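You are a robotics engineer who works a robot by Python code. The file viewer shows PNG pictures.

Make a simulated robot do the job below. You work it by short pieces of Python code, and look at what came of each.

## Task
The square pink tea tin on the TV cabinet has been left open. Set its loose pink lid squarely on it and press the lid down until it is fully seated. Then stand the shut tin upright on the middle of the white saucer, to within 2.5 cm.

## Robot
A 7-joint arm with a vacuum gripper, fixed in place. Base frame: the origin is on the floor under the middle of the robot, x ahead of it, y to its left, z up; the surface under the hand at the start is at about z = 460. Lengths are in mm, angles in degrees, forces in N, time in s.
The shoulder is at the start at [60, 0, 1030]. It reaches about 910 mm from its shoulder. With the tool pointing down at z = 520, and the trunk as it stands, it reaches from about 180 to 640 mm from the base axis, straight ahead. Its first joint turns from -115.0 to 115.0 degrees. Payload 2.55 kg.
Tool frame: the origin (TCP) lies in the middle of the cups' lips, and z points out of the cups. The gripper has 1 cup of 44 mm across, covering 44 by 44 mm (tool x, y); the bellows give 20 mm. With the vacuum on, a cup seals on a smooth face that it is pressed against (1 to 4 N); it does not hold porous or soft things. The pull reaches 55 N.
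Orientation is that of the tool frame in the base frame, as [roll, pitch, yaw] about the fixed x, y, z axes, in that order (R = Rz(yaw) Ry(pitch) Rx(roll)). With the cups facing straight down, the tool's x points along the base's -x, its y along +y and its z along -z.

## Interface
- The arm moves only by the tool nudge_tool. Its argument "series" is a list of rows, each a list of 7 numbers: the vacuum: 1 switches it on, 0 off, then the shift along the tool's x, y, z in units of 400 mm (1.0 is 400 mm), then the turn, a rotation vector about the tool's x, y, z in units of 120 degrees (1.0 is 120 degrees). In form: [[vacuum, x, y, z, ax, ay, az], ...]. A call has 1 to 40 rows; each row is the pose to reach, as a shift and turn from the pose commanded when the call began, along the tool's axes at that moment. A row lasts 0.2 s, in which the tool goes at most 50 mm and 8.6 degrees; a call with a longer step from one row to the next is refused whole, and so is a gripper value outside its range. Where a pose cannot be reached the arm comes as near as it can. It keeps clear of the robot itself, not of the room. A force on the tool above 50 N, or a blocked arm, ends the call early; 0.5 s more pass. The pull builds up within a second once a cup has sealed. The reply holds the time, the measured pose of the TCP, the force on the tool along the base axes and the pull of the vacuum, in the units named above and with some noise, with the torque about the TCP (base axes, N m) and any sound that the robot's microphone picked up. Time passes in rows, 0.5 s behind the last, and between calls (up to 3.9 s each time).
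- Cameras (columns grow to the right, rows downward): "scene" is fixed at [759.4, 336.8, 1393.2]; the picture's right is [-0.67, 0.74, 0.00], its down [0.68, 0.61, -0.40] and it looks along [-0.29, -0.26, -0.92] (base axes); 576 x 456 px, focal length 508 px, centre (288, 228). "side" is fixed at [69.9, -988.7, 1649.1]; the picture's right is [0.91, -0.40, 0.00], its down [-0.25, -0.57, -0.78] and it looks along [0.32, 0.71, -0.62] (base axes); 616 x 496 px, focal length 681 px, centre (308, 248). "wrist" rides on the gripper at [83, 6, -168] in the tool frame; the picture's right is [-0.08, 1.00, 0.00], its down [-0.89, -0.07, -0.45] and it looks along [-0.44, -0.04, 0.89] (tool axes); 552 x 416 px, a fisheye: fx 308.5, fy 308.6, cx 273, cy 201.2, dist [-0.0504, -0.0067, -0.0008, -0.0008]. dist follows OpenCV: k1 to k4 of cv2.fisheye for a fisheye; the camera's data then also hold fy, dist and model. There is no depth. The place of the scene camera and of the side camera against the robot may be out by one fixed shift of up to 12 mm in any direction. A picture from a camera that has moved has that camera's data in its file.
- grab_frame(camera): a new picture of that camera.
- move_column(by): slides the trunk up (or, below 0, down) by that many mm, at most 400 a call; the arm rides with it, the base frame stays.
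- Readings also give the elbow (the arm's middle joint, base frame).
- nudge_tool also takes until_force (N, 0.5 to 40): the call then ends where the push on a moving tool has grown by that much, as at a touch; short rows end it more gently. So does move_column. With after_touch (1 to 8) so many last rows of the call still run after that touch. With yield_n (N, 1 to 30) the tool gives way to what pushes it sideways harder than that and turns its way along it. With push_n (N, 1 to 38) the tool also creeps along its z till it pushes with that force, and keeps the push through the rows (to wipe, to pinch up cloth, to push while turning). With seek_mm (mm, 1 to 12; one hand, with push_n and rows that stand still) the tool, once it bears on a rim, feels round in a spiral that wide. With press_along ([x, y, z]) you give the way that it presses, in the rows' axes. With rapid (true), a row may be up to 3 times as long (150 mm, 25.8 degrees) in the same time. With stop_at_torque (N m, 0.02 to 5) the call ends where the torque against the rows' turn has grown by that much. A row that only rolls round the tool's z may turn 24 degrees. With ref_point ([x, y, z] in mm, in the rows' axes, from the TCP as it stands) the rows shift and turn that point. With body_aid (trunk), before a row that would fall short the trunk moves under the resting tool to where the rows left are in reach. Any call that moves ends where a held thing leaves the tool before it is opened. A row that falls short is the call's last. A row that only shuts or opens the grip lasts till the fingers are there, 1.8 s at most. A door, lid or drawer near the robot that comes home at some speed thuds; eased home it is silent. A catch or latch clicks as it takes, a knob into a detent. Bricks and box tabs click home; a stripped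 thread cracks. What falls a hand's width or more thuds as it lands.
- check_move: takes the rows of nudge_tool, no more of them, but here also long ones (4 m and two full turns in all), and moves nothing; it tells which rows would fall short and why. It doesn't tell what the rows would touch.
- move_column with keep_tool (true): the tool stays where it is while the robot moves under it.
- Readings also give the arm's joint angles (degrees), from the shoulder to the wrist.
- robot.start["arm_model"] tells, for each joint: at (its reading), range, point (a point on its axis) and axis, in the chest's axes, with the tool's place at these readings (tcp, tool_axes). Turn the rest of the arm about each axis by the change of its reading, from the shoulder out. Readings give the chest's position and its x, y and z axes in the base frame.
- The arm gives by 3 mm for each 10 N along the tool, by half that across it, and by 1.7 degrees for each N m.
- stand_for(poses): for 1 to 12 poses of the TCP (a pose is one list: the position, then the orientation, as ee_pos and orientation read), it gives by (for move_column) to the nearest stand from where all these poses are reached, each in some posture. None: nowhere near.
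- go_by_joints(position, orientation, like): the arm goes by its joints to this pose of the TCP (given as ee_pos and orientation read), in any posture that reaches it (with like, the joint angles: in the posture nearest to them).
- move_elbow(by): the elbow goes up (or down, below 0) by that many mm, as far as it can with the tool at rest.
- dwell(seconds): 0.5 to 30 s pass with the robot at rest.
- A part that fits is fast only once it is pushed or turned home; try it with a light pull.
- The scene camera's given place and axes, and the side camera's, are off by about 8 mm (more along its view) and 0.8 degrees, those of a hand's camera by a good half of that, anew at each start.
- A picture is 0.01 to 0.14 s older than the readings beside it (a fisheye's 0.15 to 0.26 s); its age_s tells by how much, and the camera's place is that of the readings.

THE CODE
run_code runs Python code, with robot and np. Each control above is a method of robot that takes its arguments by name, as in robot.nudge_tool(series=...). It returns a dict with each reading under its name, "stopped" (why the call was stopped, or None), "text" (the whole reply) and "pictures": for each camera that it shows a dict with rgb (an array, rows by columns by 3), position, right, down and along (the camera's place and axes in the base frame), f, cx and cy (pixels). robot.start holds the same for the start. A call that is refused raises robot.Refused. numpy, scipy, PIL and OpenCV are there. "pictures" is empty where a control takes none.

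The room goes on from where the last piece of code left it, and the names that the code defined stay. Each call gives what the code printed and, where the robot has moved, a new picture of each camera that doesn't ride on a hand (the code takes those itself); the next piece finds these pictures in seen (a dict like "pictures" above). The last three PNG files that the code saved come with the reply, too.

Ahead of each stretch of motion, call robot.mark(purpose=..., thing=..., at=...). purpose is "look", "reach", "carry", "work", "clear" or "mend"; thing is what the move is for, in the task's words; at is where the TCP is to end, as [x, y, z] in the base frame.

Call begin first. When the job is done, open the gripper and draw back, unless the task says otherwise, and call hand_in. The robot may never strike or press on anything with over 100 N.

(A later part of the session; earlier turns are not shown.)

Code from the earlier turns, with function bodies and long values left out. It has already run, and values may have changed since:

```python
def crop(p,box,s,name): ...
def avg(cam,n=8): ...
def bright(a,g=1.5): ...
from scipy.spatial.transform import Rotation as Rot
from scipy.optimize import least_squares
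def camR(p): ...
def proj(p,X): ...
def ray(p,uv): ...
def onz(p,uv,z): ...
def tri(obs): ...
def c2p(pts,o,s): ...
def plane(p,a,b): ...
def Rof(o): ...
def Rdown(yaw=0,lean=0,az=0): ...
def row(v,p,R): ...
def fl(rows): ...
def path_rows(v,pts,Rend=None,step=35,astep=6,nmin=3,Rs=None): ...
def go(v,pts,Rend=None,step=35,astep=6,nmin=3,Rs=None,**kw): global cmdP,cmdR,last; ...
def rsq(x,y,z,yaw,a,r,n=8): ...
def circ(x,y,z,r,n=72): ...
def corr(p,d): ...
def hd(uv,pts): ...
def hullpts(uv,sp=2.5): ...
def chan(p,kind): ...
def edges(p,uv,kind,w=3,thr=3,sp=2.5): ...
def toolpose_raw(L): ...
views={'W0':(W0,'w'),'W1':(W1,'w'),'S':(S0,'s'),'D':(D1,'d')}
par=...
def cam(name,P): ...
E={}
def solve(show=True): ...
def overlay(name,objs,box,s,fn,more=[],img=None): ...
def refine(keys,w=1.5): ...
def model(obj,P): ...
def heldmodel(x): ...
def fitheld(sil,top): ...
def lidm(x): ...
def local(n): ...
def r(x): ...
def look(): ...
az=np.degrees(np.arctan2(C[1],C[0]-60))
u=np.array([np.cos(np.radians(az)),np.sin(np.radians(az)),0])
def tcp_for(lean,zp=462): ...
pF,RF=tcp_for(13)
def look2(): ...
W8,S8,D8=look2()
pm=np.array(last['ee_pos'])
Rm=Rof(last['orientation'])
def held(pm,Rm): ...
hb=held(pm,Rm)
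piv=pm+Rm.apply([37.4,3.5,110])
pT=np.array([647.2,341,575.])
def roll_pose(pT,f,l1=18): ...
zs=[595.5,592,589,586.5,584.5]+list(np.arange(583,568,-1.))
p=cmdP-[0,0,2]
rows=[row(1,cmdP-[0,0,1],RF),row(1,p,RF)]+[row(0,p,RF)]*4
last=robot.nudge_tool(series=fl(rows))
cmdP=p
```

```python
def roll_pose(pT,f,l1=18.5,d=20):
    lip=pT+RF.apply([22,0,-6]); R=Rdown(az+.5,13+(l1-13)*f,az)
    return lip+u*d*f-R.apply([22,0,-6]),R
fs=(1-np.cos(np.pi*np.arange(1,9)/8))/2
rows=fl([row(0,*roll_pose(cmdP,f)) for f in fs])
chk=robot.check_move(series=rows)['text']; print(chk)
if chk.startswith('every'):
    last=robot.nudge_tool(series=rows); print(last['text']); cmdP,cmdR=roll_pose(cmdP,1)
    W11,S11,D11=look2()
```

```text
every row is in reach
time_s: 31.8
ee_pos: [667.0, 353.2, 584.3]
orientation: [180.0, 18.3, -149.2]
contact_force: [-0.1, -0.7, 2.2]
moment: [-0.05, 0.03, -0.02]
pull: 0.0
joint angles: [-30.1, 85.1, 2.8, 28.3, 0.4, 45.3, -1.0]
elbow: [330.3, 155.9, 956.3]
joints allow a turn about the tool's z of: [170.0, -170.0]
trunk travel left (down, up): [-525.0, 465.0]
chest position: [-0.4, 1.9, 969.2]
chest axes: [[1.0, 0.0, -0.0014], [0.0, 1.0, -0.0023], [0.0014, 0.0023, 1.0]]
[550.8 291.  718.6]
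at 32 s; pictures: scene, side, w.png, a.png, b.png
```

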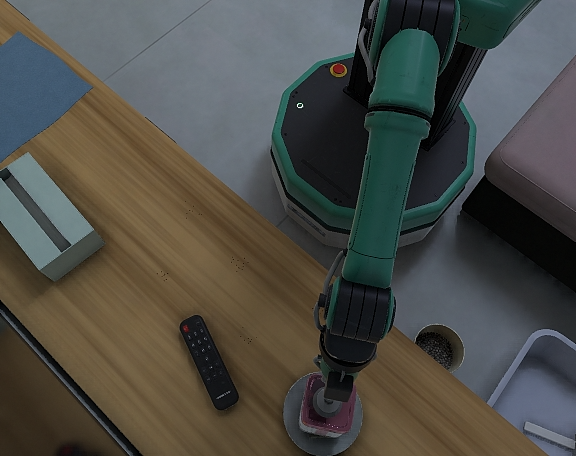

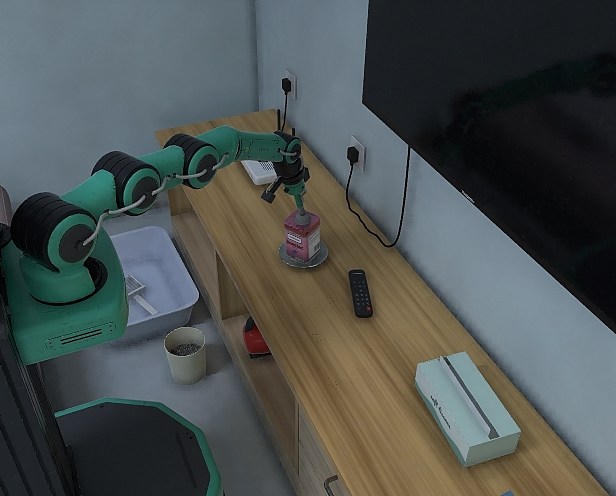

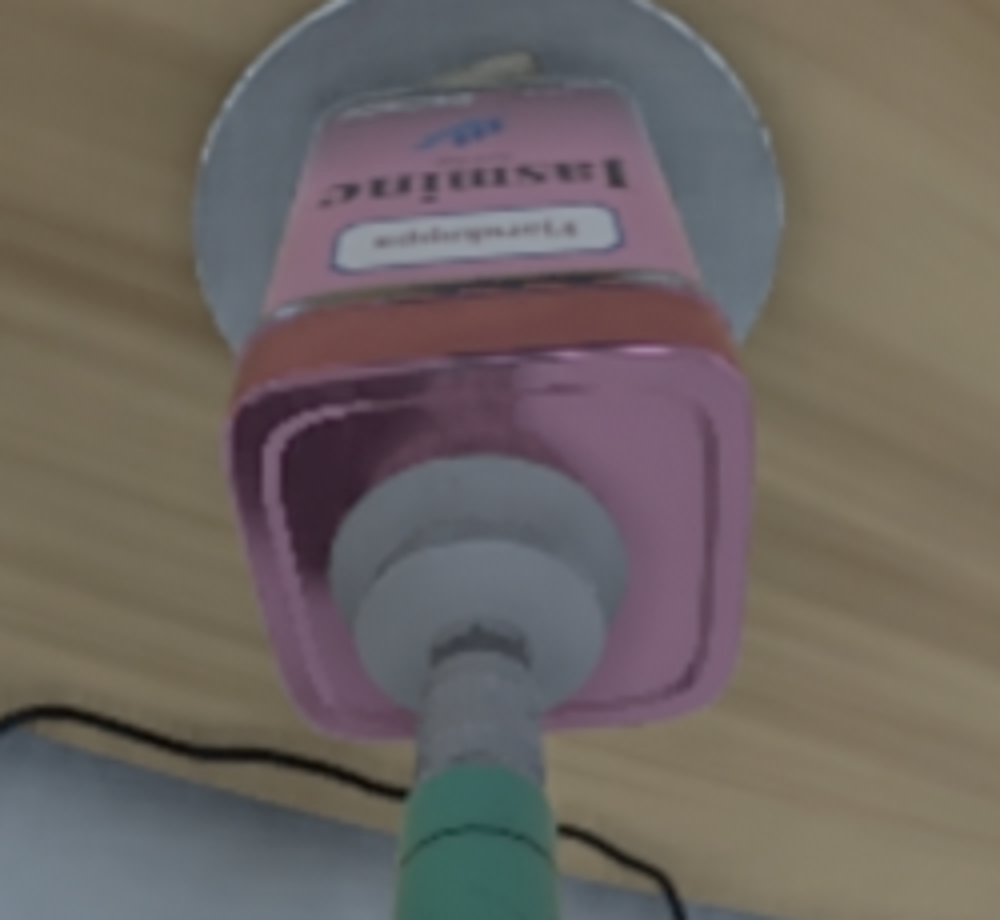

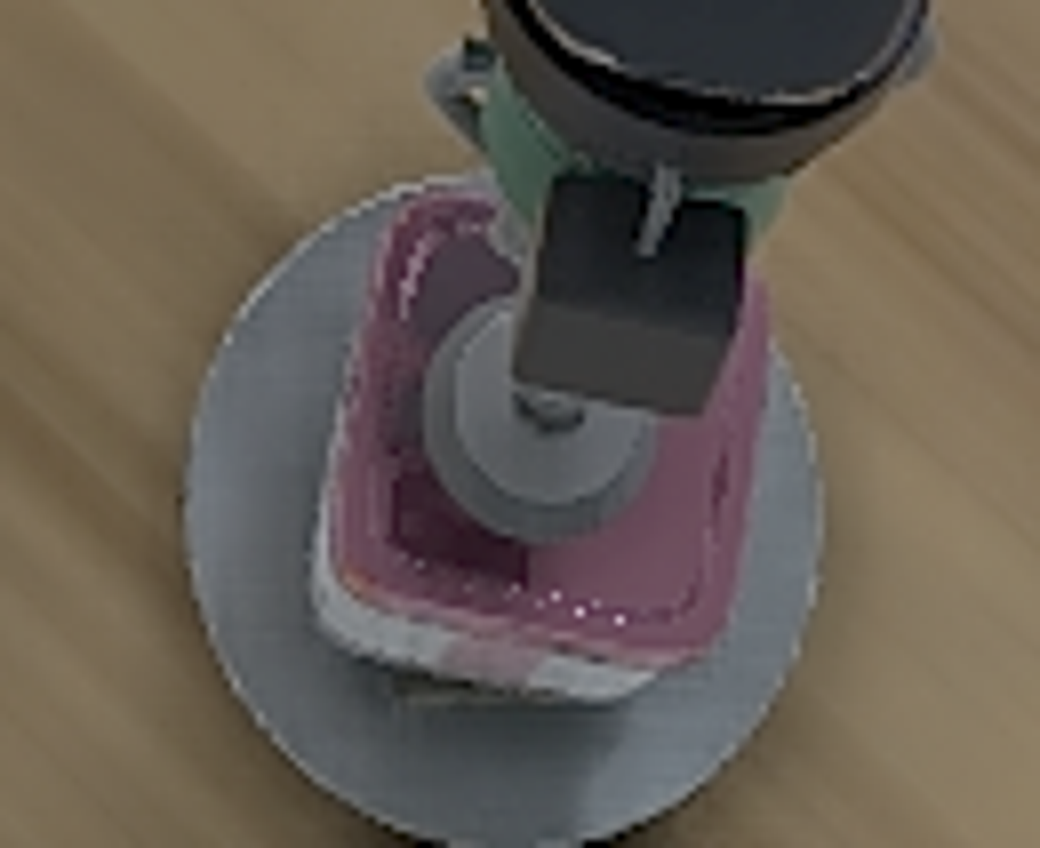

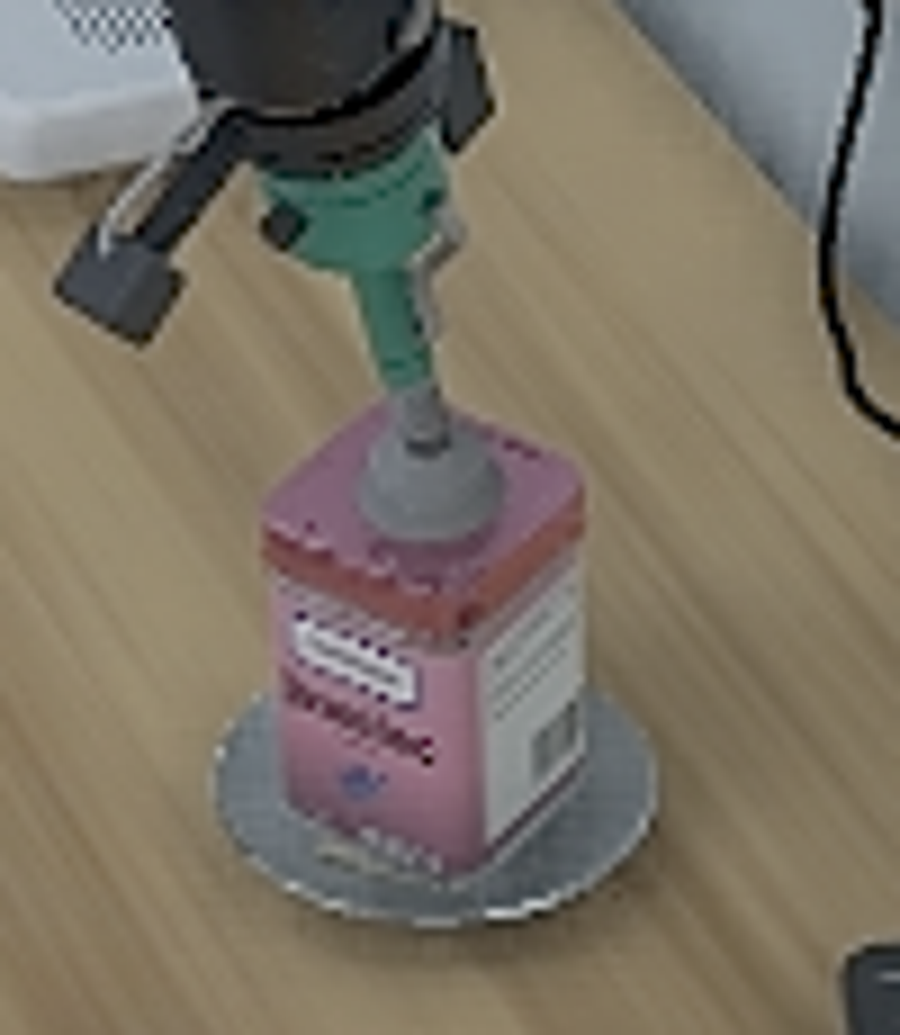

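```python
t=par['tin']; Rz=Rot.from_euler('z',t[3],degrees=True)
def onface(c,uv,half):
    d=Rz.inv().apply(ray(c,uv)); o=Rz.inv().apply(c['position']-t[:3]); k=(-half-o[0])/d[:,0]; return o+d*k[:,None]
c2=cam('W2',par)
print('rim',onface(c2,c2p([(120,660),(240,638)],(25,195),6),35.6))
print('bead',onface(c2,c2p([(170,550),(320,507)],(25,195),6),36.6))
print('label top',onface(c2,c2p([(220,497),(370,452)],(25,195),6),36.3))
print('label bot',onface(c2,c2p([(260,415),(420,360)],(25,195),6),36.3))
print('foot',onface(c2,c2p([(480,148),(620,92)],(25,195),6),36.6))
crop(bright(W11['rgb']),(200,65,345,175),9,'w.png')
```

```text
rim [[-35.6   -7.8    0.33]
 [-35.6   17.75   0.11]]
bead [[-36.6  -12.47 -18.43]
 [-36.6   18.32 -19.33]]
label top [[-36.3  -10.05 -28.24]
 [-36.3   20.17 -28.67]]
label bot [[-36.3  -16.86 -46.64]
 [-36.3   16.13 -47.16]]
foot [[ -36.6   -16.83 -113.9 ]
 [ -36.6    13.36 -113.25]]
at 32 s; pictures: w.png
```

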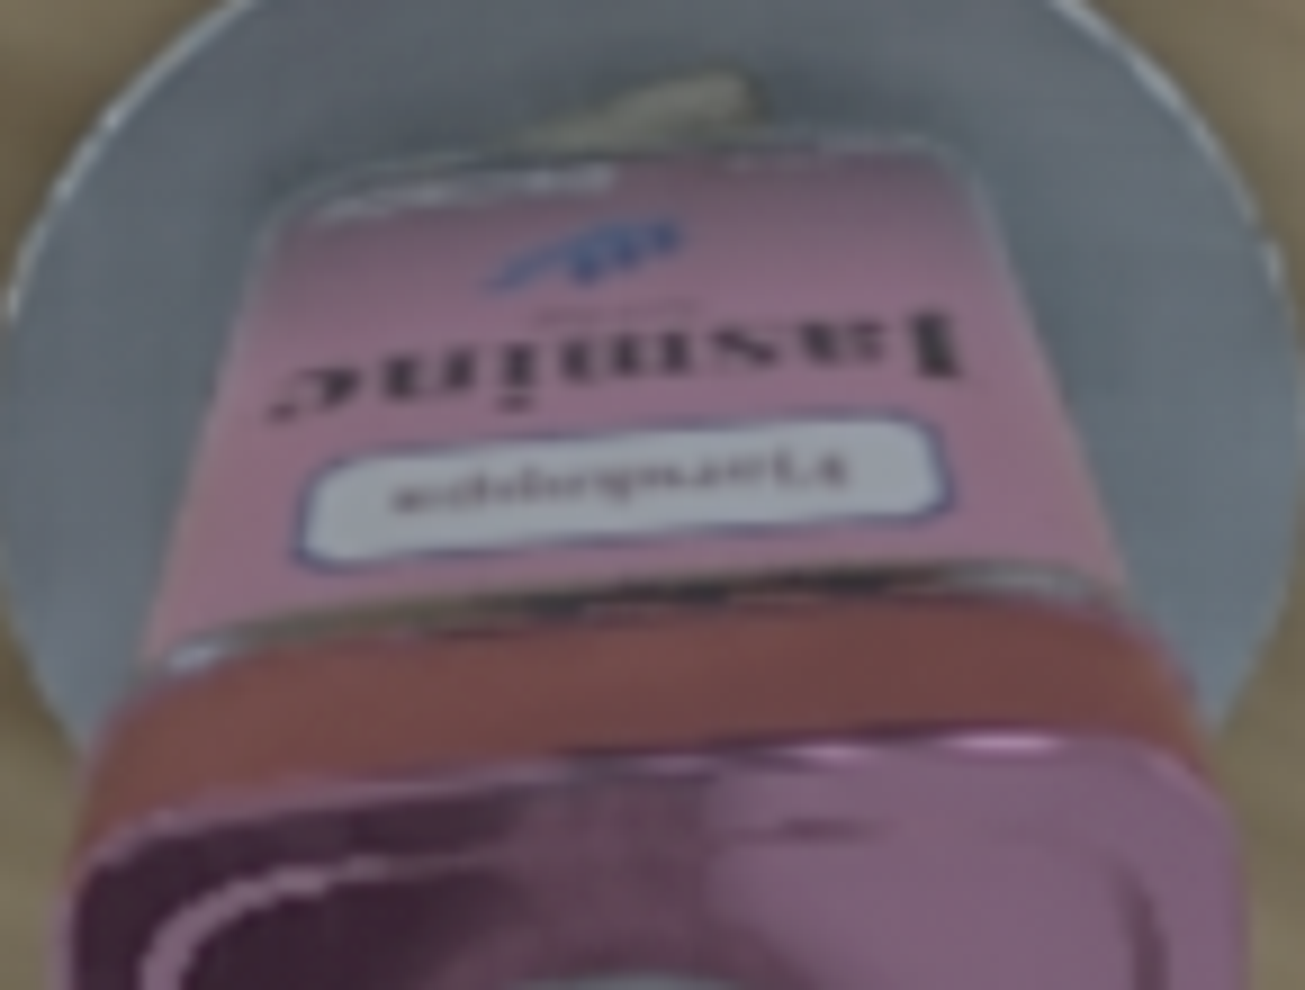

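```python
c11=corr(W11,par['w']); o_=(200,65)
F={'foot':([(400,158),(620,143),(850,132)],36.6,-113.6),'lb':([(400,450),(620,432),(850,413)],36.3,-46.9),'lt':([(400,560),(620,539),(850,519)],36.3,-28.45)}
def face(x,uv,half):
    R=Rot.from_euler('ZYX',[x[3],x[4],x[5]],degrees=True)
    d=R.inv().apply(ray(c11,c2p(uv,o_,9))); o=R.inv().apply(c11['position']-x[:3]); k=(-half-o[0])/d[:,0]; return o+d*k[:,None]
silW=c2p([(225,440),(250,560),(285,685),(360,740),(620,728),(690,715),(738,650),(750,520),(753,430)],(150,60),4)
def rr(x):
    R=Rot.from_euler('ZYX',[x[3],x[4],x[5]],degrees=True)
    top=x[:3]+R.apply(rsq(0,0,x[6],0,74.3,13))
    return np.concatenate([face(x,a,h)[:,2]-z for a,h,z in F.values()]+[hd(proj(c11,top),silW),hd(proj(c11,top),c2p([(350,795),(620,766),(1000,735)],o_,9))])
s=least_squares(rr,[668,356,582,30,0,0,2]); print(s.x,s.fun)
print('bead',face(s.x,[(400,618),(620,597),(850,578)],36.6)[:,2])
print('lid bottom',face(s.x,[(400,635),(620,612),(850,594)],37.7)[:,2])
```

```text
[660.36 352.77 585.02  29.79  -3.42  -0.6    2.53] [-1.15  0.04  1.    0.54  0.57 -0.18  0.3  -0.18 -0.94  0.01  0.26 -0.2  -0.38  0.39 -0.09  0.32  0.39 -0.57 -0.84  0.03  0.8 ]
bead [-19.11 -19.59 -20.13]
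lid bottom [-14.74 -15.48 -15.86]
at 32 s; pictures: none, as the robot has not moved
```

```python
R2=Rdown(az+.5,19.8,az); lip=cmdP+cmdR.apply([22,0,-6]); p2=lip+5*u-R2.apply([22,0,-6])
pre=[row(0,(cmdP+p2)/2,Rdown(az+.5,19.15,az)),row(0,p2,R2)]
ups=[(0,3),(0,9),(1,20),(6,38),(18,62),(38,88),(62,110),(84,126),(98,136),(104,140)]
rows=fl(pre+[row(0,p2-u*a+[0,0,b],Rdown(az+.5,19.8-8*a/104,az)) for a,b in ups])
chk=robot.check_move(series=rows)['text']; print(chk)
if chk.startswith('every'):
    robot.mark(purpose='clear',thing='shut pink tea tin',at=[float(a) for a in p2-u*104+[4,3,140]])
    last=robot.nudge_tool(series=rows); print(last['text'])
    W12=avg('wrist'); S12=avg('scene'); D12=avg('side')
    crop(bright(W12['rgb']),(150,100,400,330),4,'w.png')
    crop(bright(S12['rgb']),(260,350,390,456),8,'a.png')
    crop(bright(D12['rgb']),(255,165,355,280),9,'b.png')
```

```text
every row is in reach
time_s: 35.5
ee_pos: [577.2, 300.5, 724.7]
orientation: [180.0, 12.0, -149.2]
contact_force: [0.3, -0.3, -0.3]
moment: [-0.04, 0.03, 0.01]
pull: 0.0
joint angles: [-29.8, 44.2, 11.7, 69.0, 0.6, 43.0, -1.4]
elbow: [286.0, 128.7, 1148.4]
joints allow a turn about the tool's z of: [170.0, -170.0]
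trunk travel left (down, up): [-525.0, 465.0]
chest position: [1.4, 2.7, 975.7]
chest axes: [[1.0, 0.0, -0.0011], [0.0, 1.0, -0.0021], [0.0011, 0.0021, 1.0]]
at 35 s; pictures: scene, side, w.png, a.png, b.png
```

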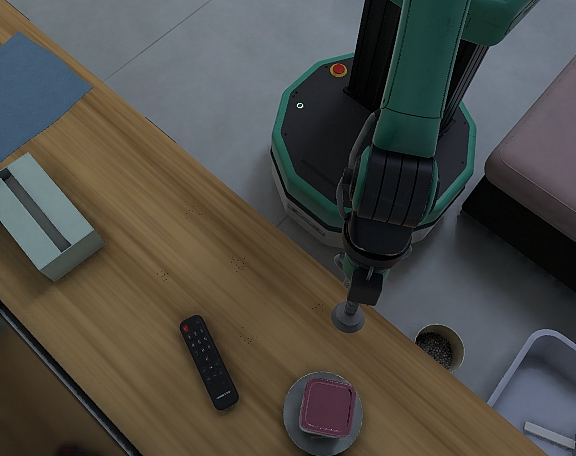

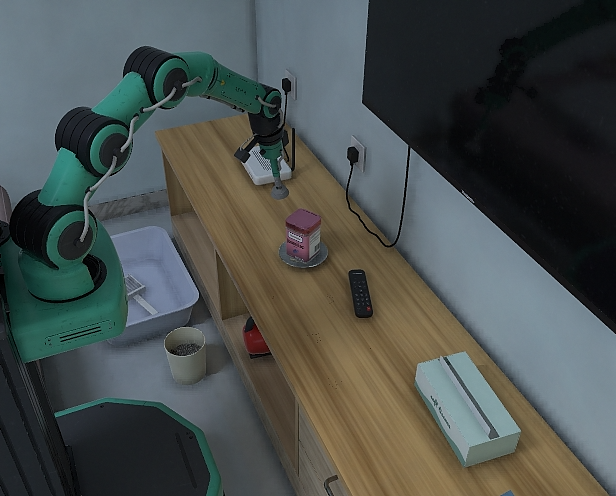

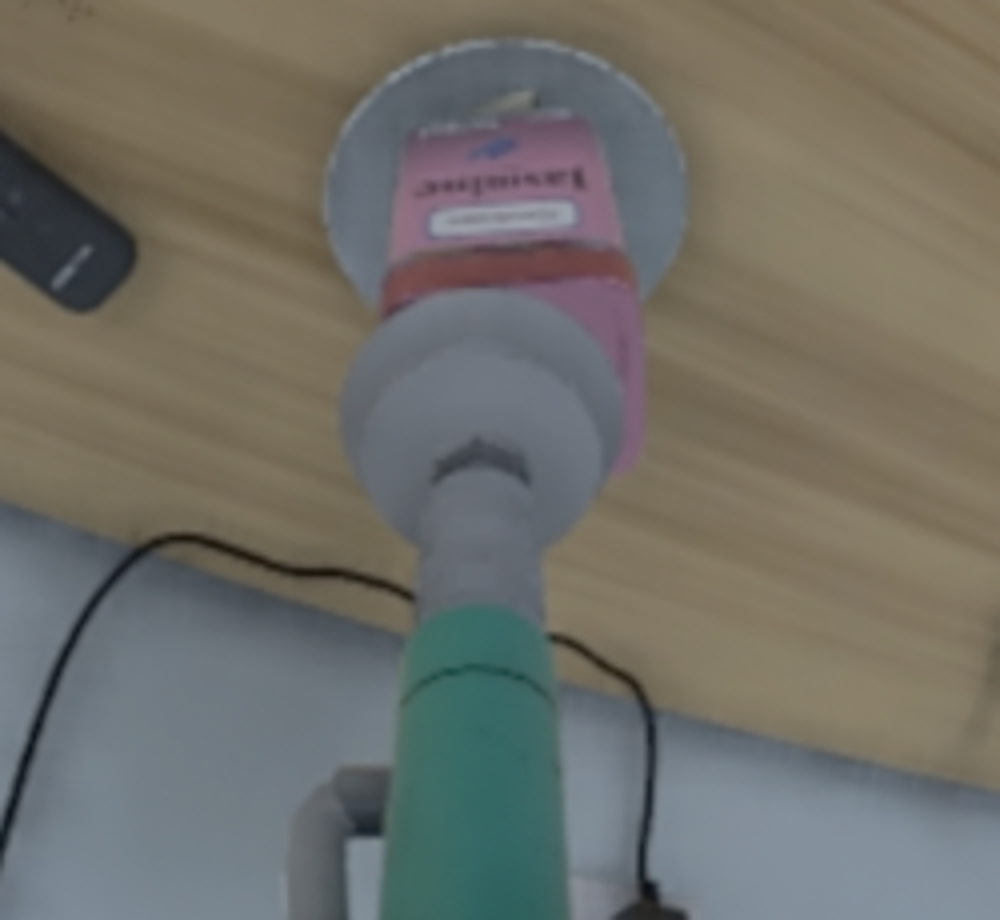

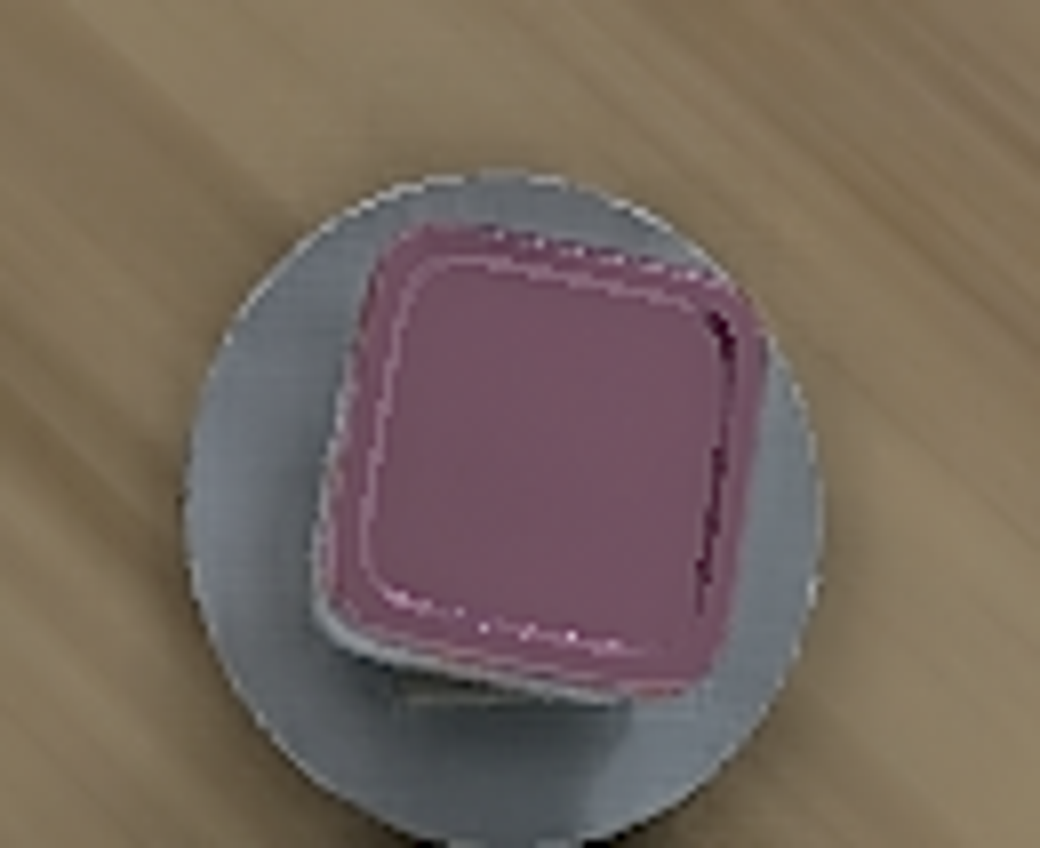

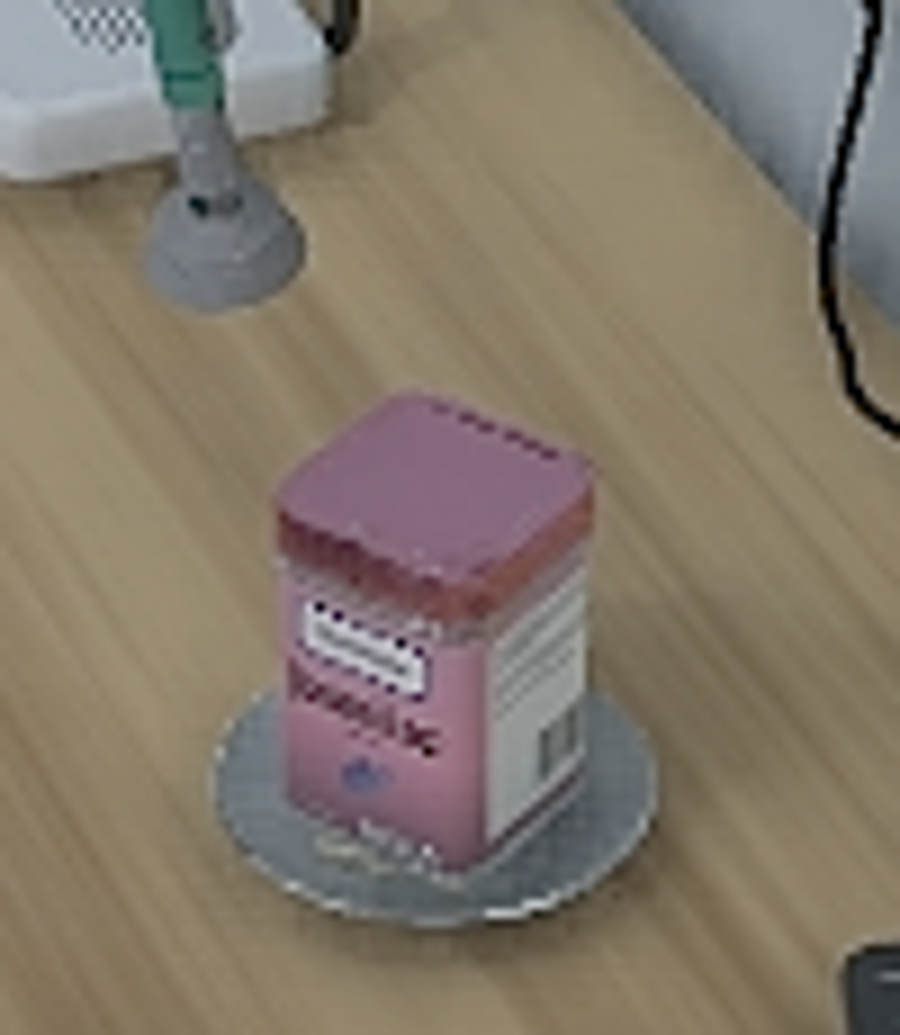

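```python
cS,cD=cam('S',par),cam('D6',par)
X,e=tri([(cS,c2p((548,457),(260,350),8)),(cD,c2p((436,486),(255,165),9))]); print(X,e,'off',X[:2]-par['sau'][:2])
m=[rsq(X[0],X[1],X[2],30.4,75,13),rsq(X[0],X[1],X[2]-116,30.4,74,13)]
overlay('S',['sau'],(260,350,390,456),8,'a.png',m,S12)
overlay('D6',['sau'],(255,165,355,280),9,'b.png',m,D12)
```

```text
[667.2 355.5 579.7] [array([ 0.4, -0.2]), array([0.3, 0. ])] off [-0.98 -1.73]
at 35 s; pictures: a.png, b.png
```

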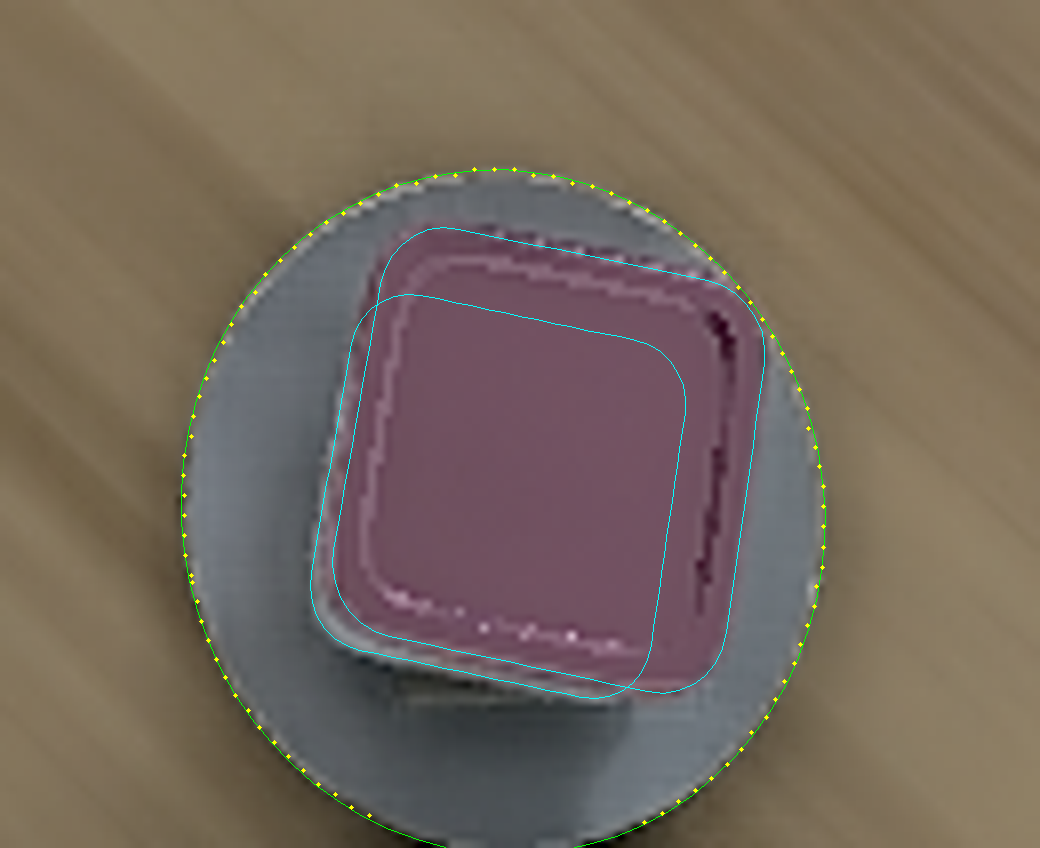

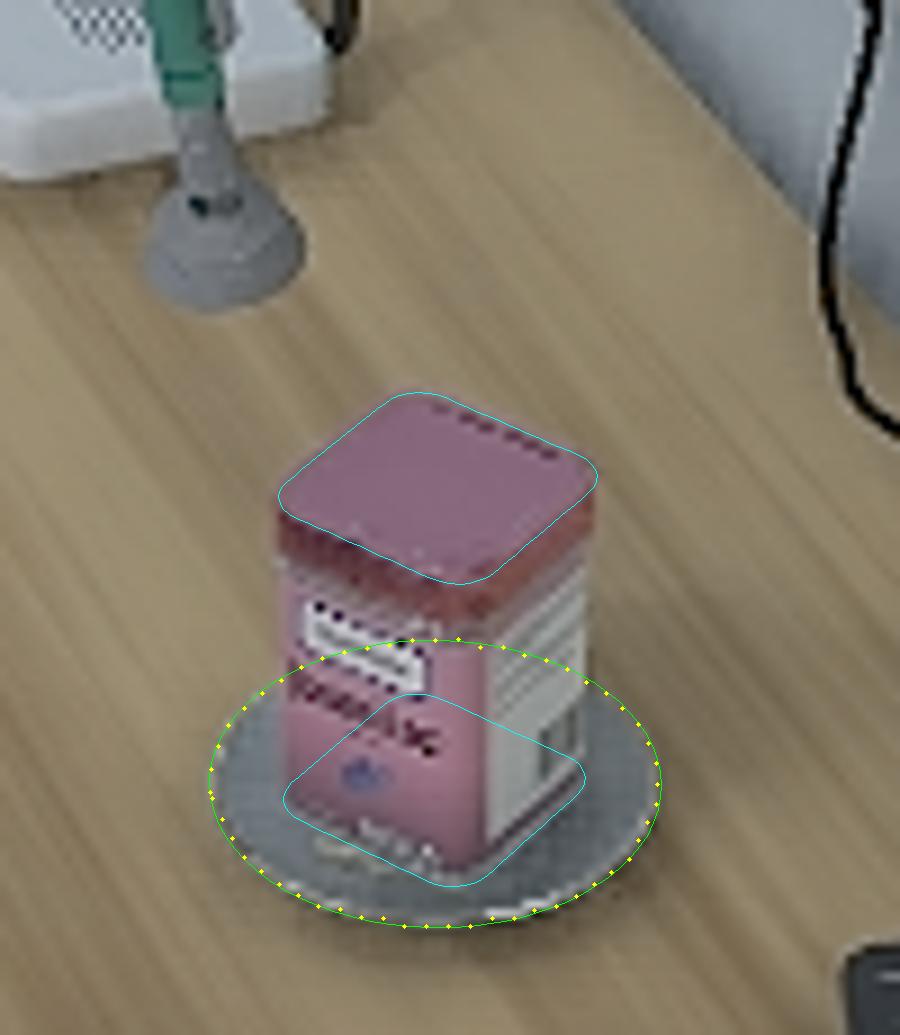

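Request:
hand_in()

```text
Handed in.
```

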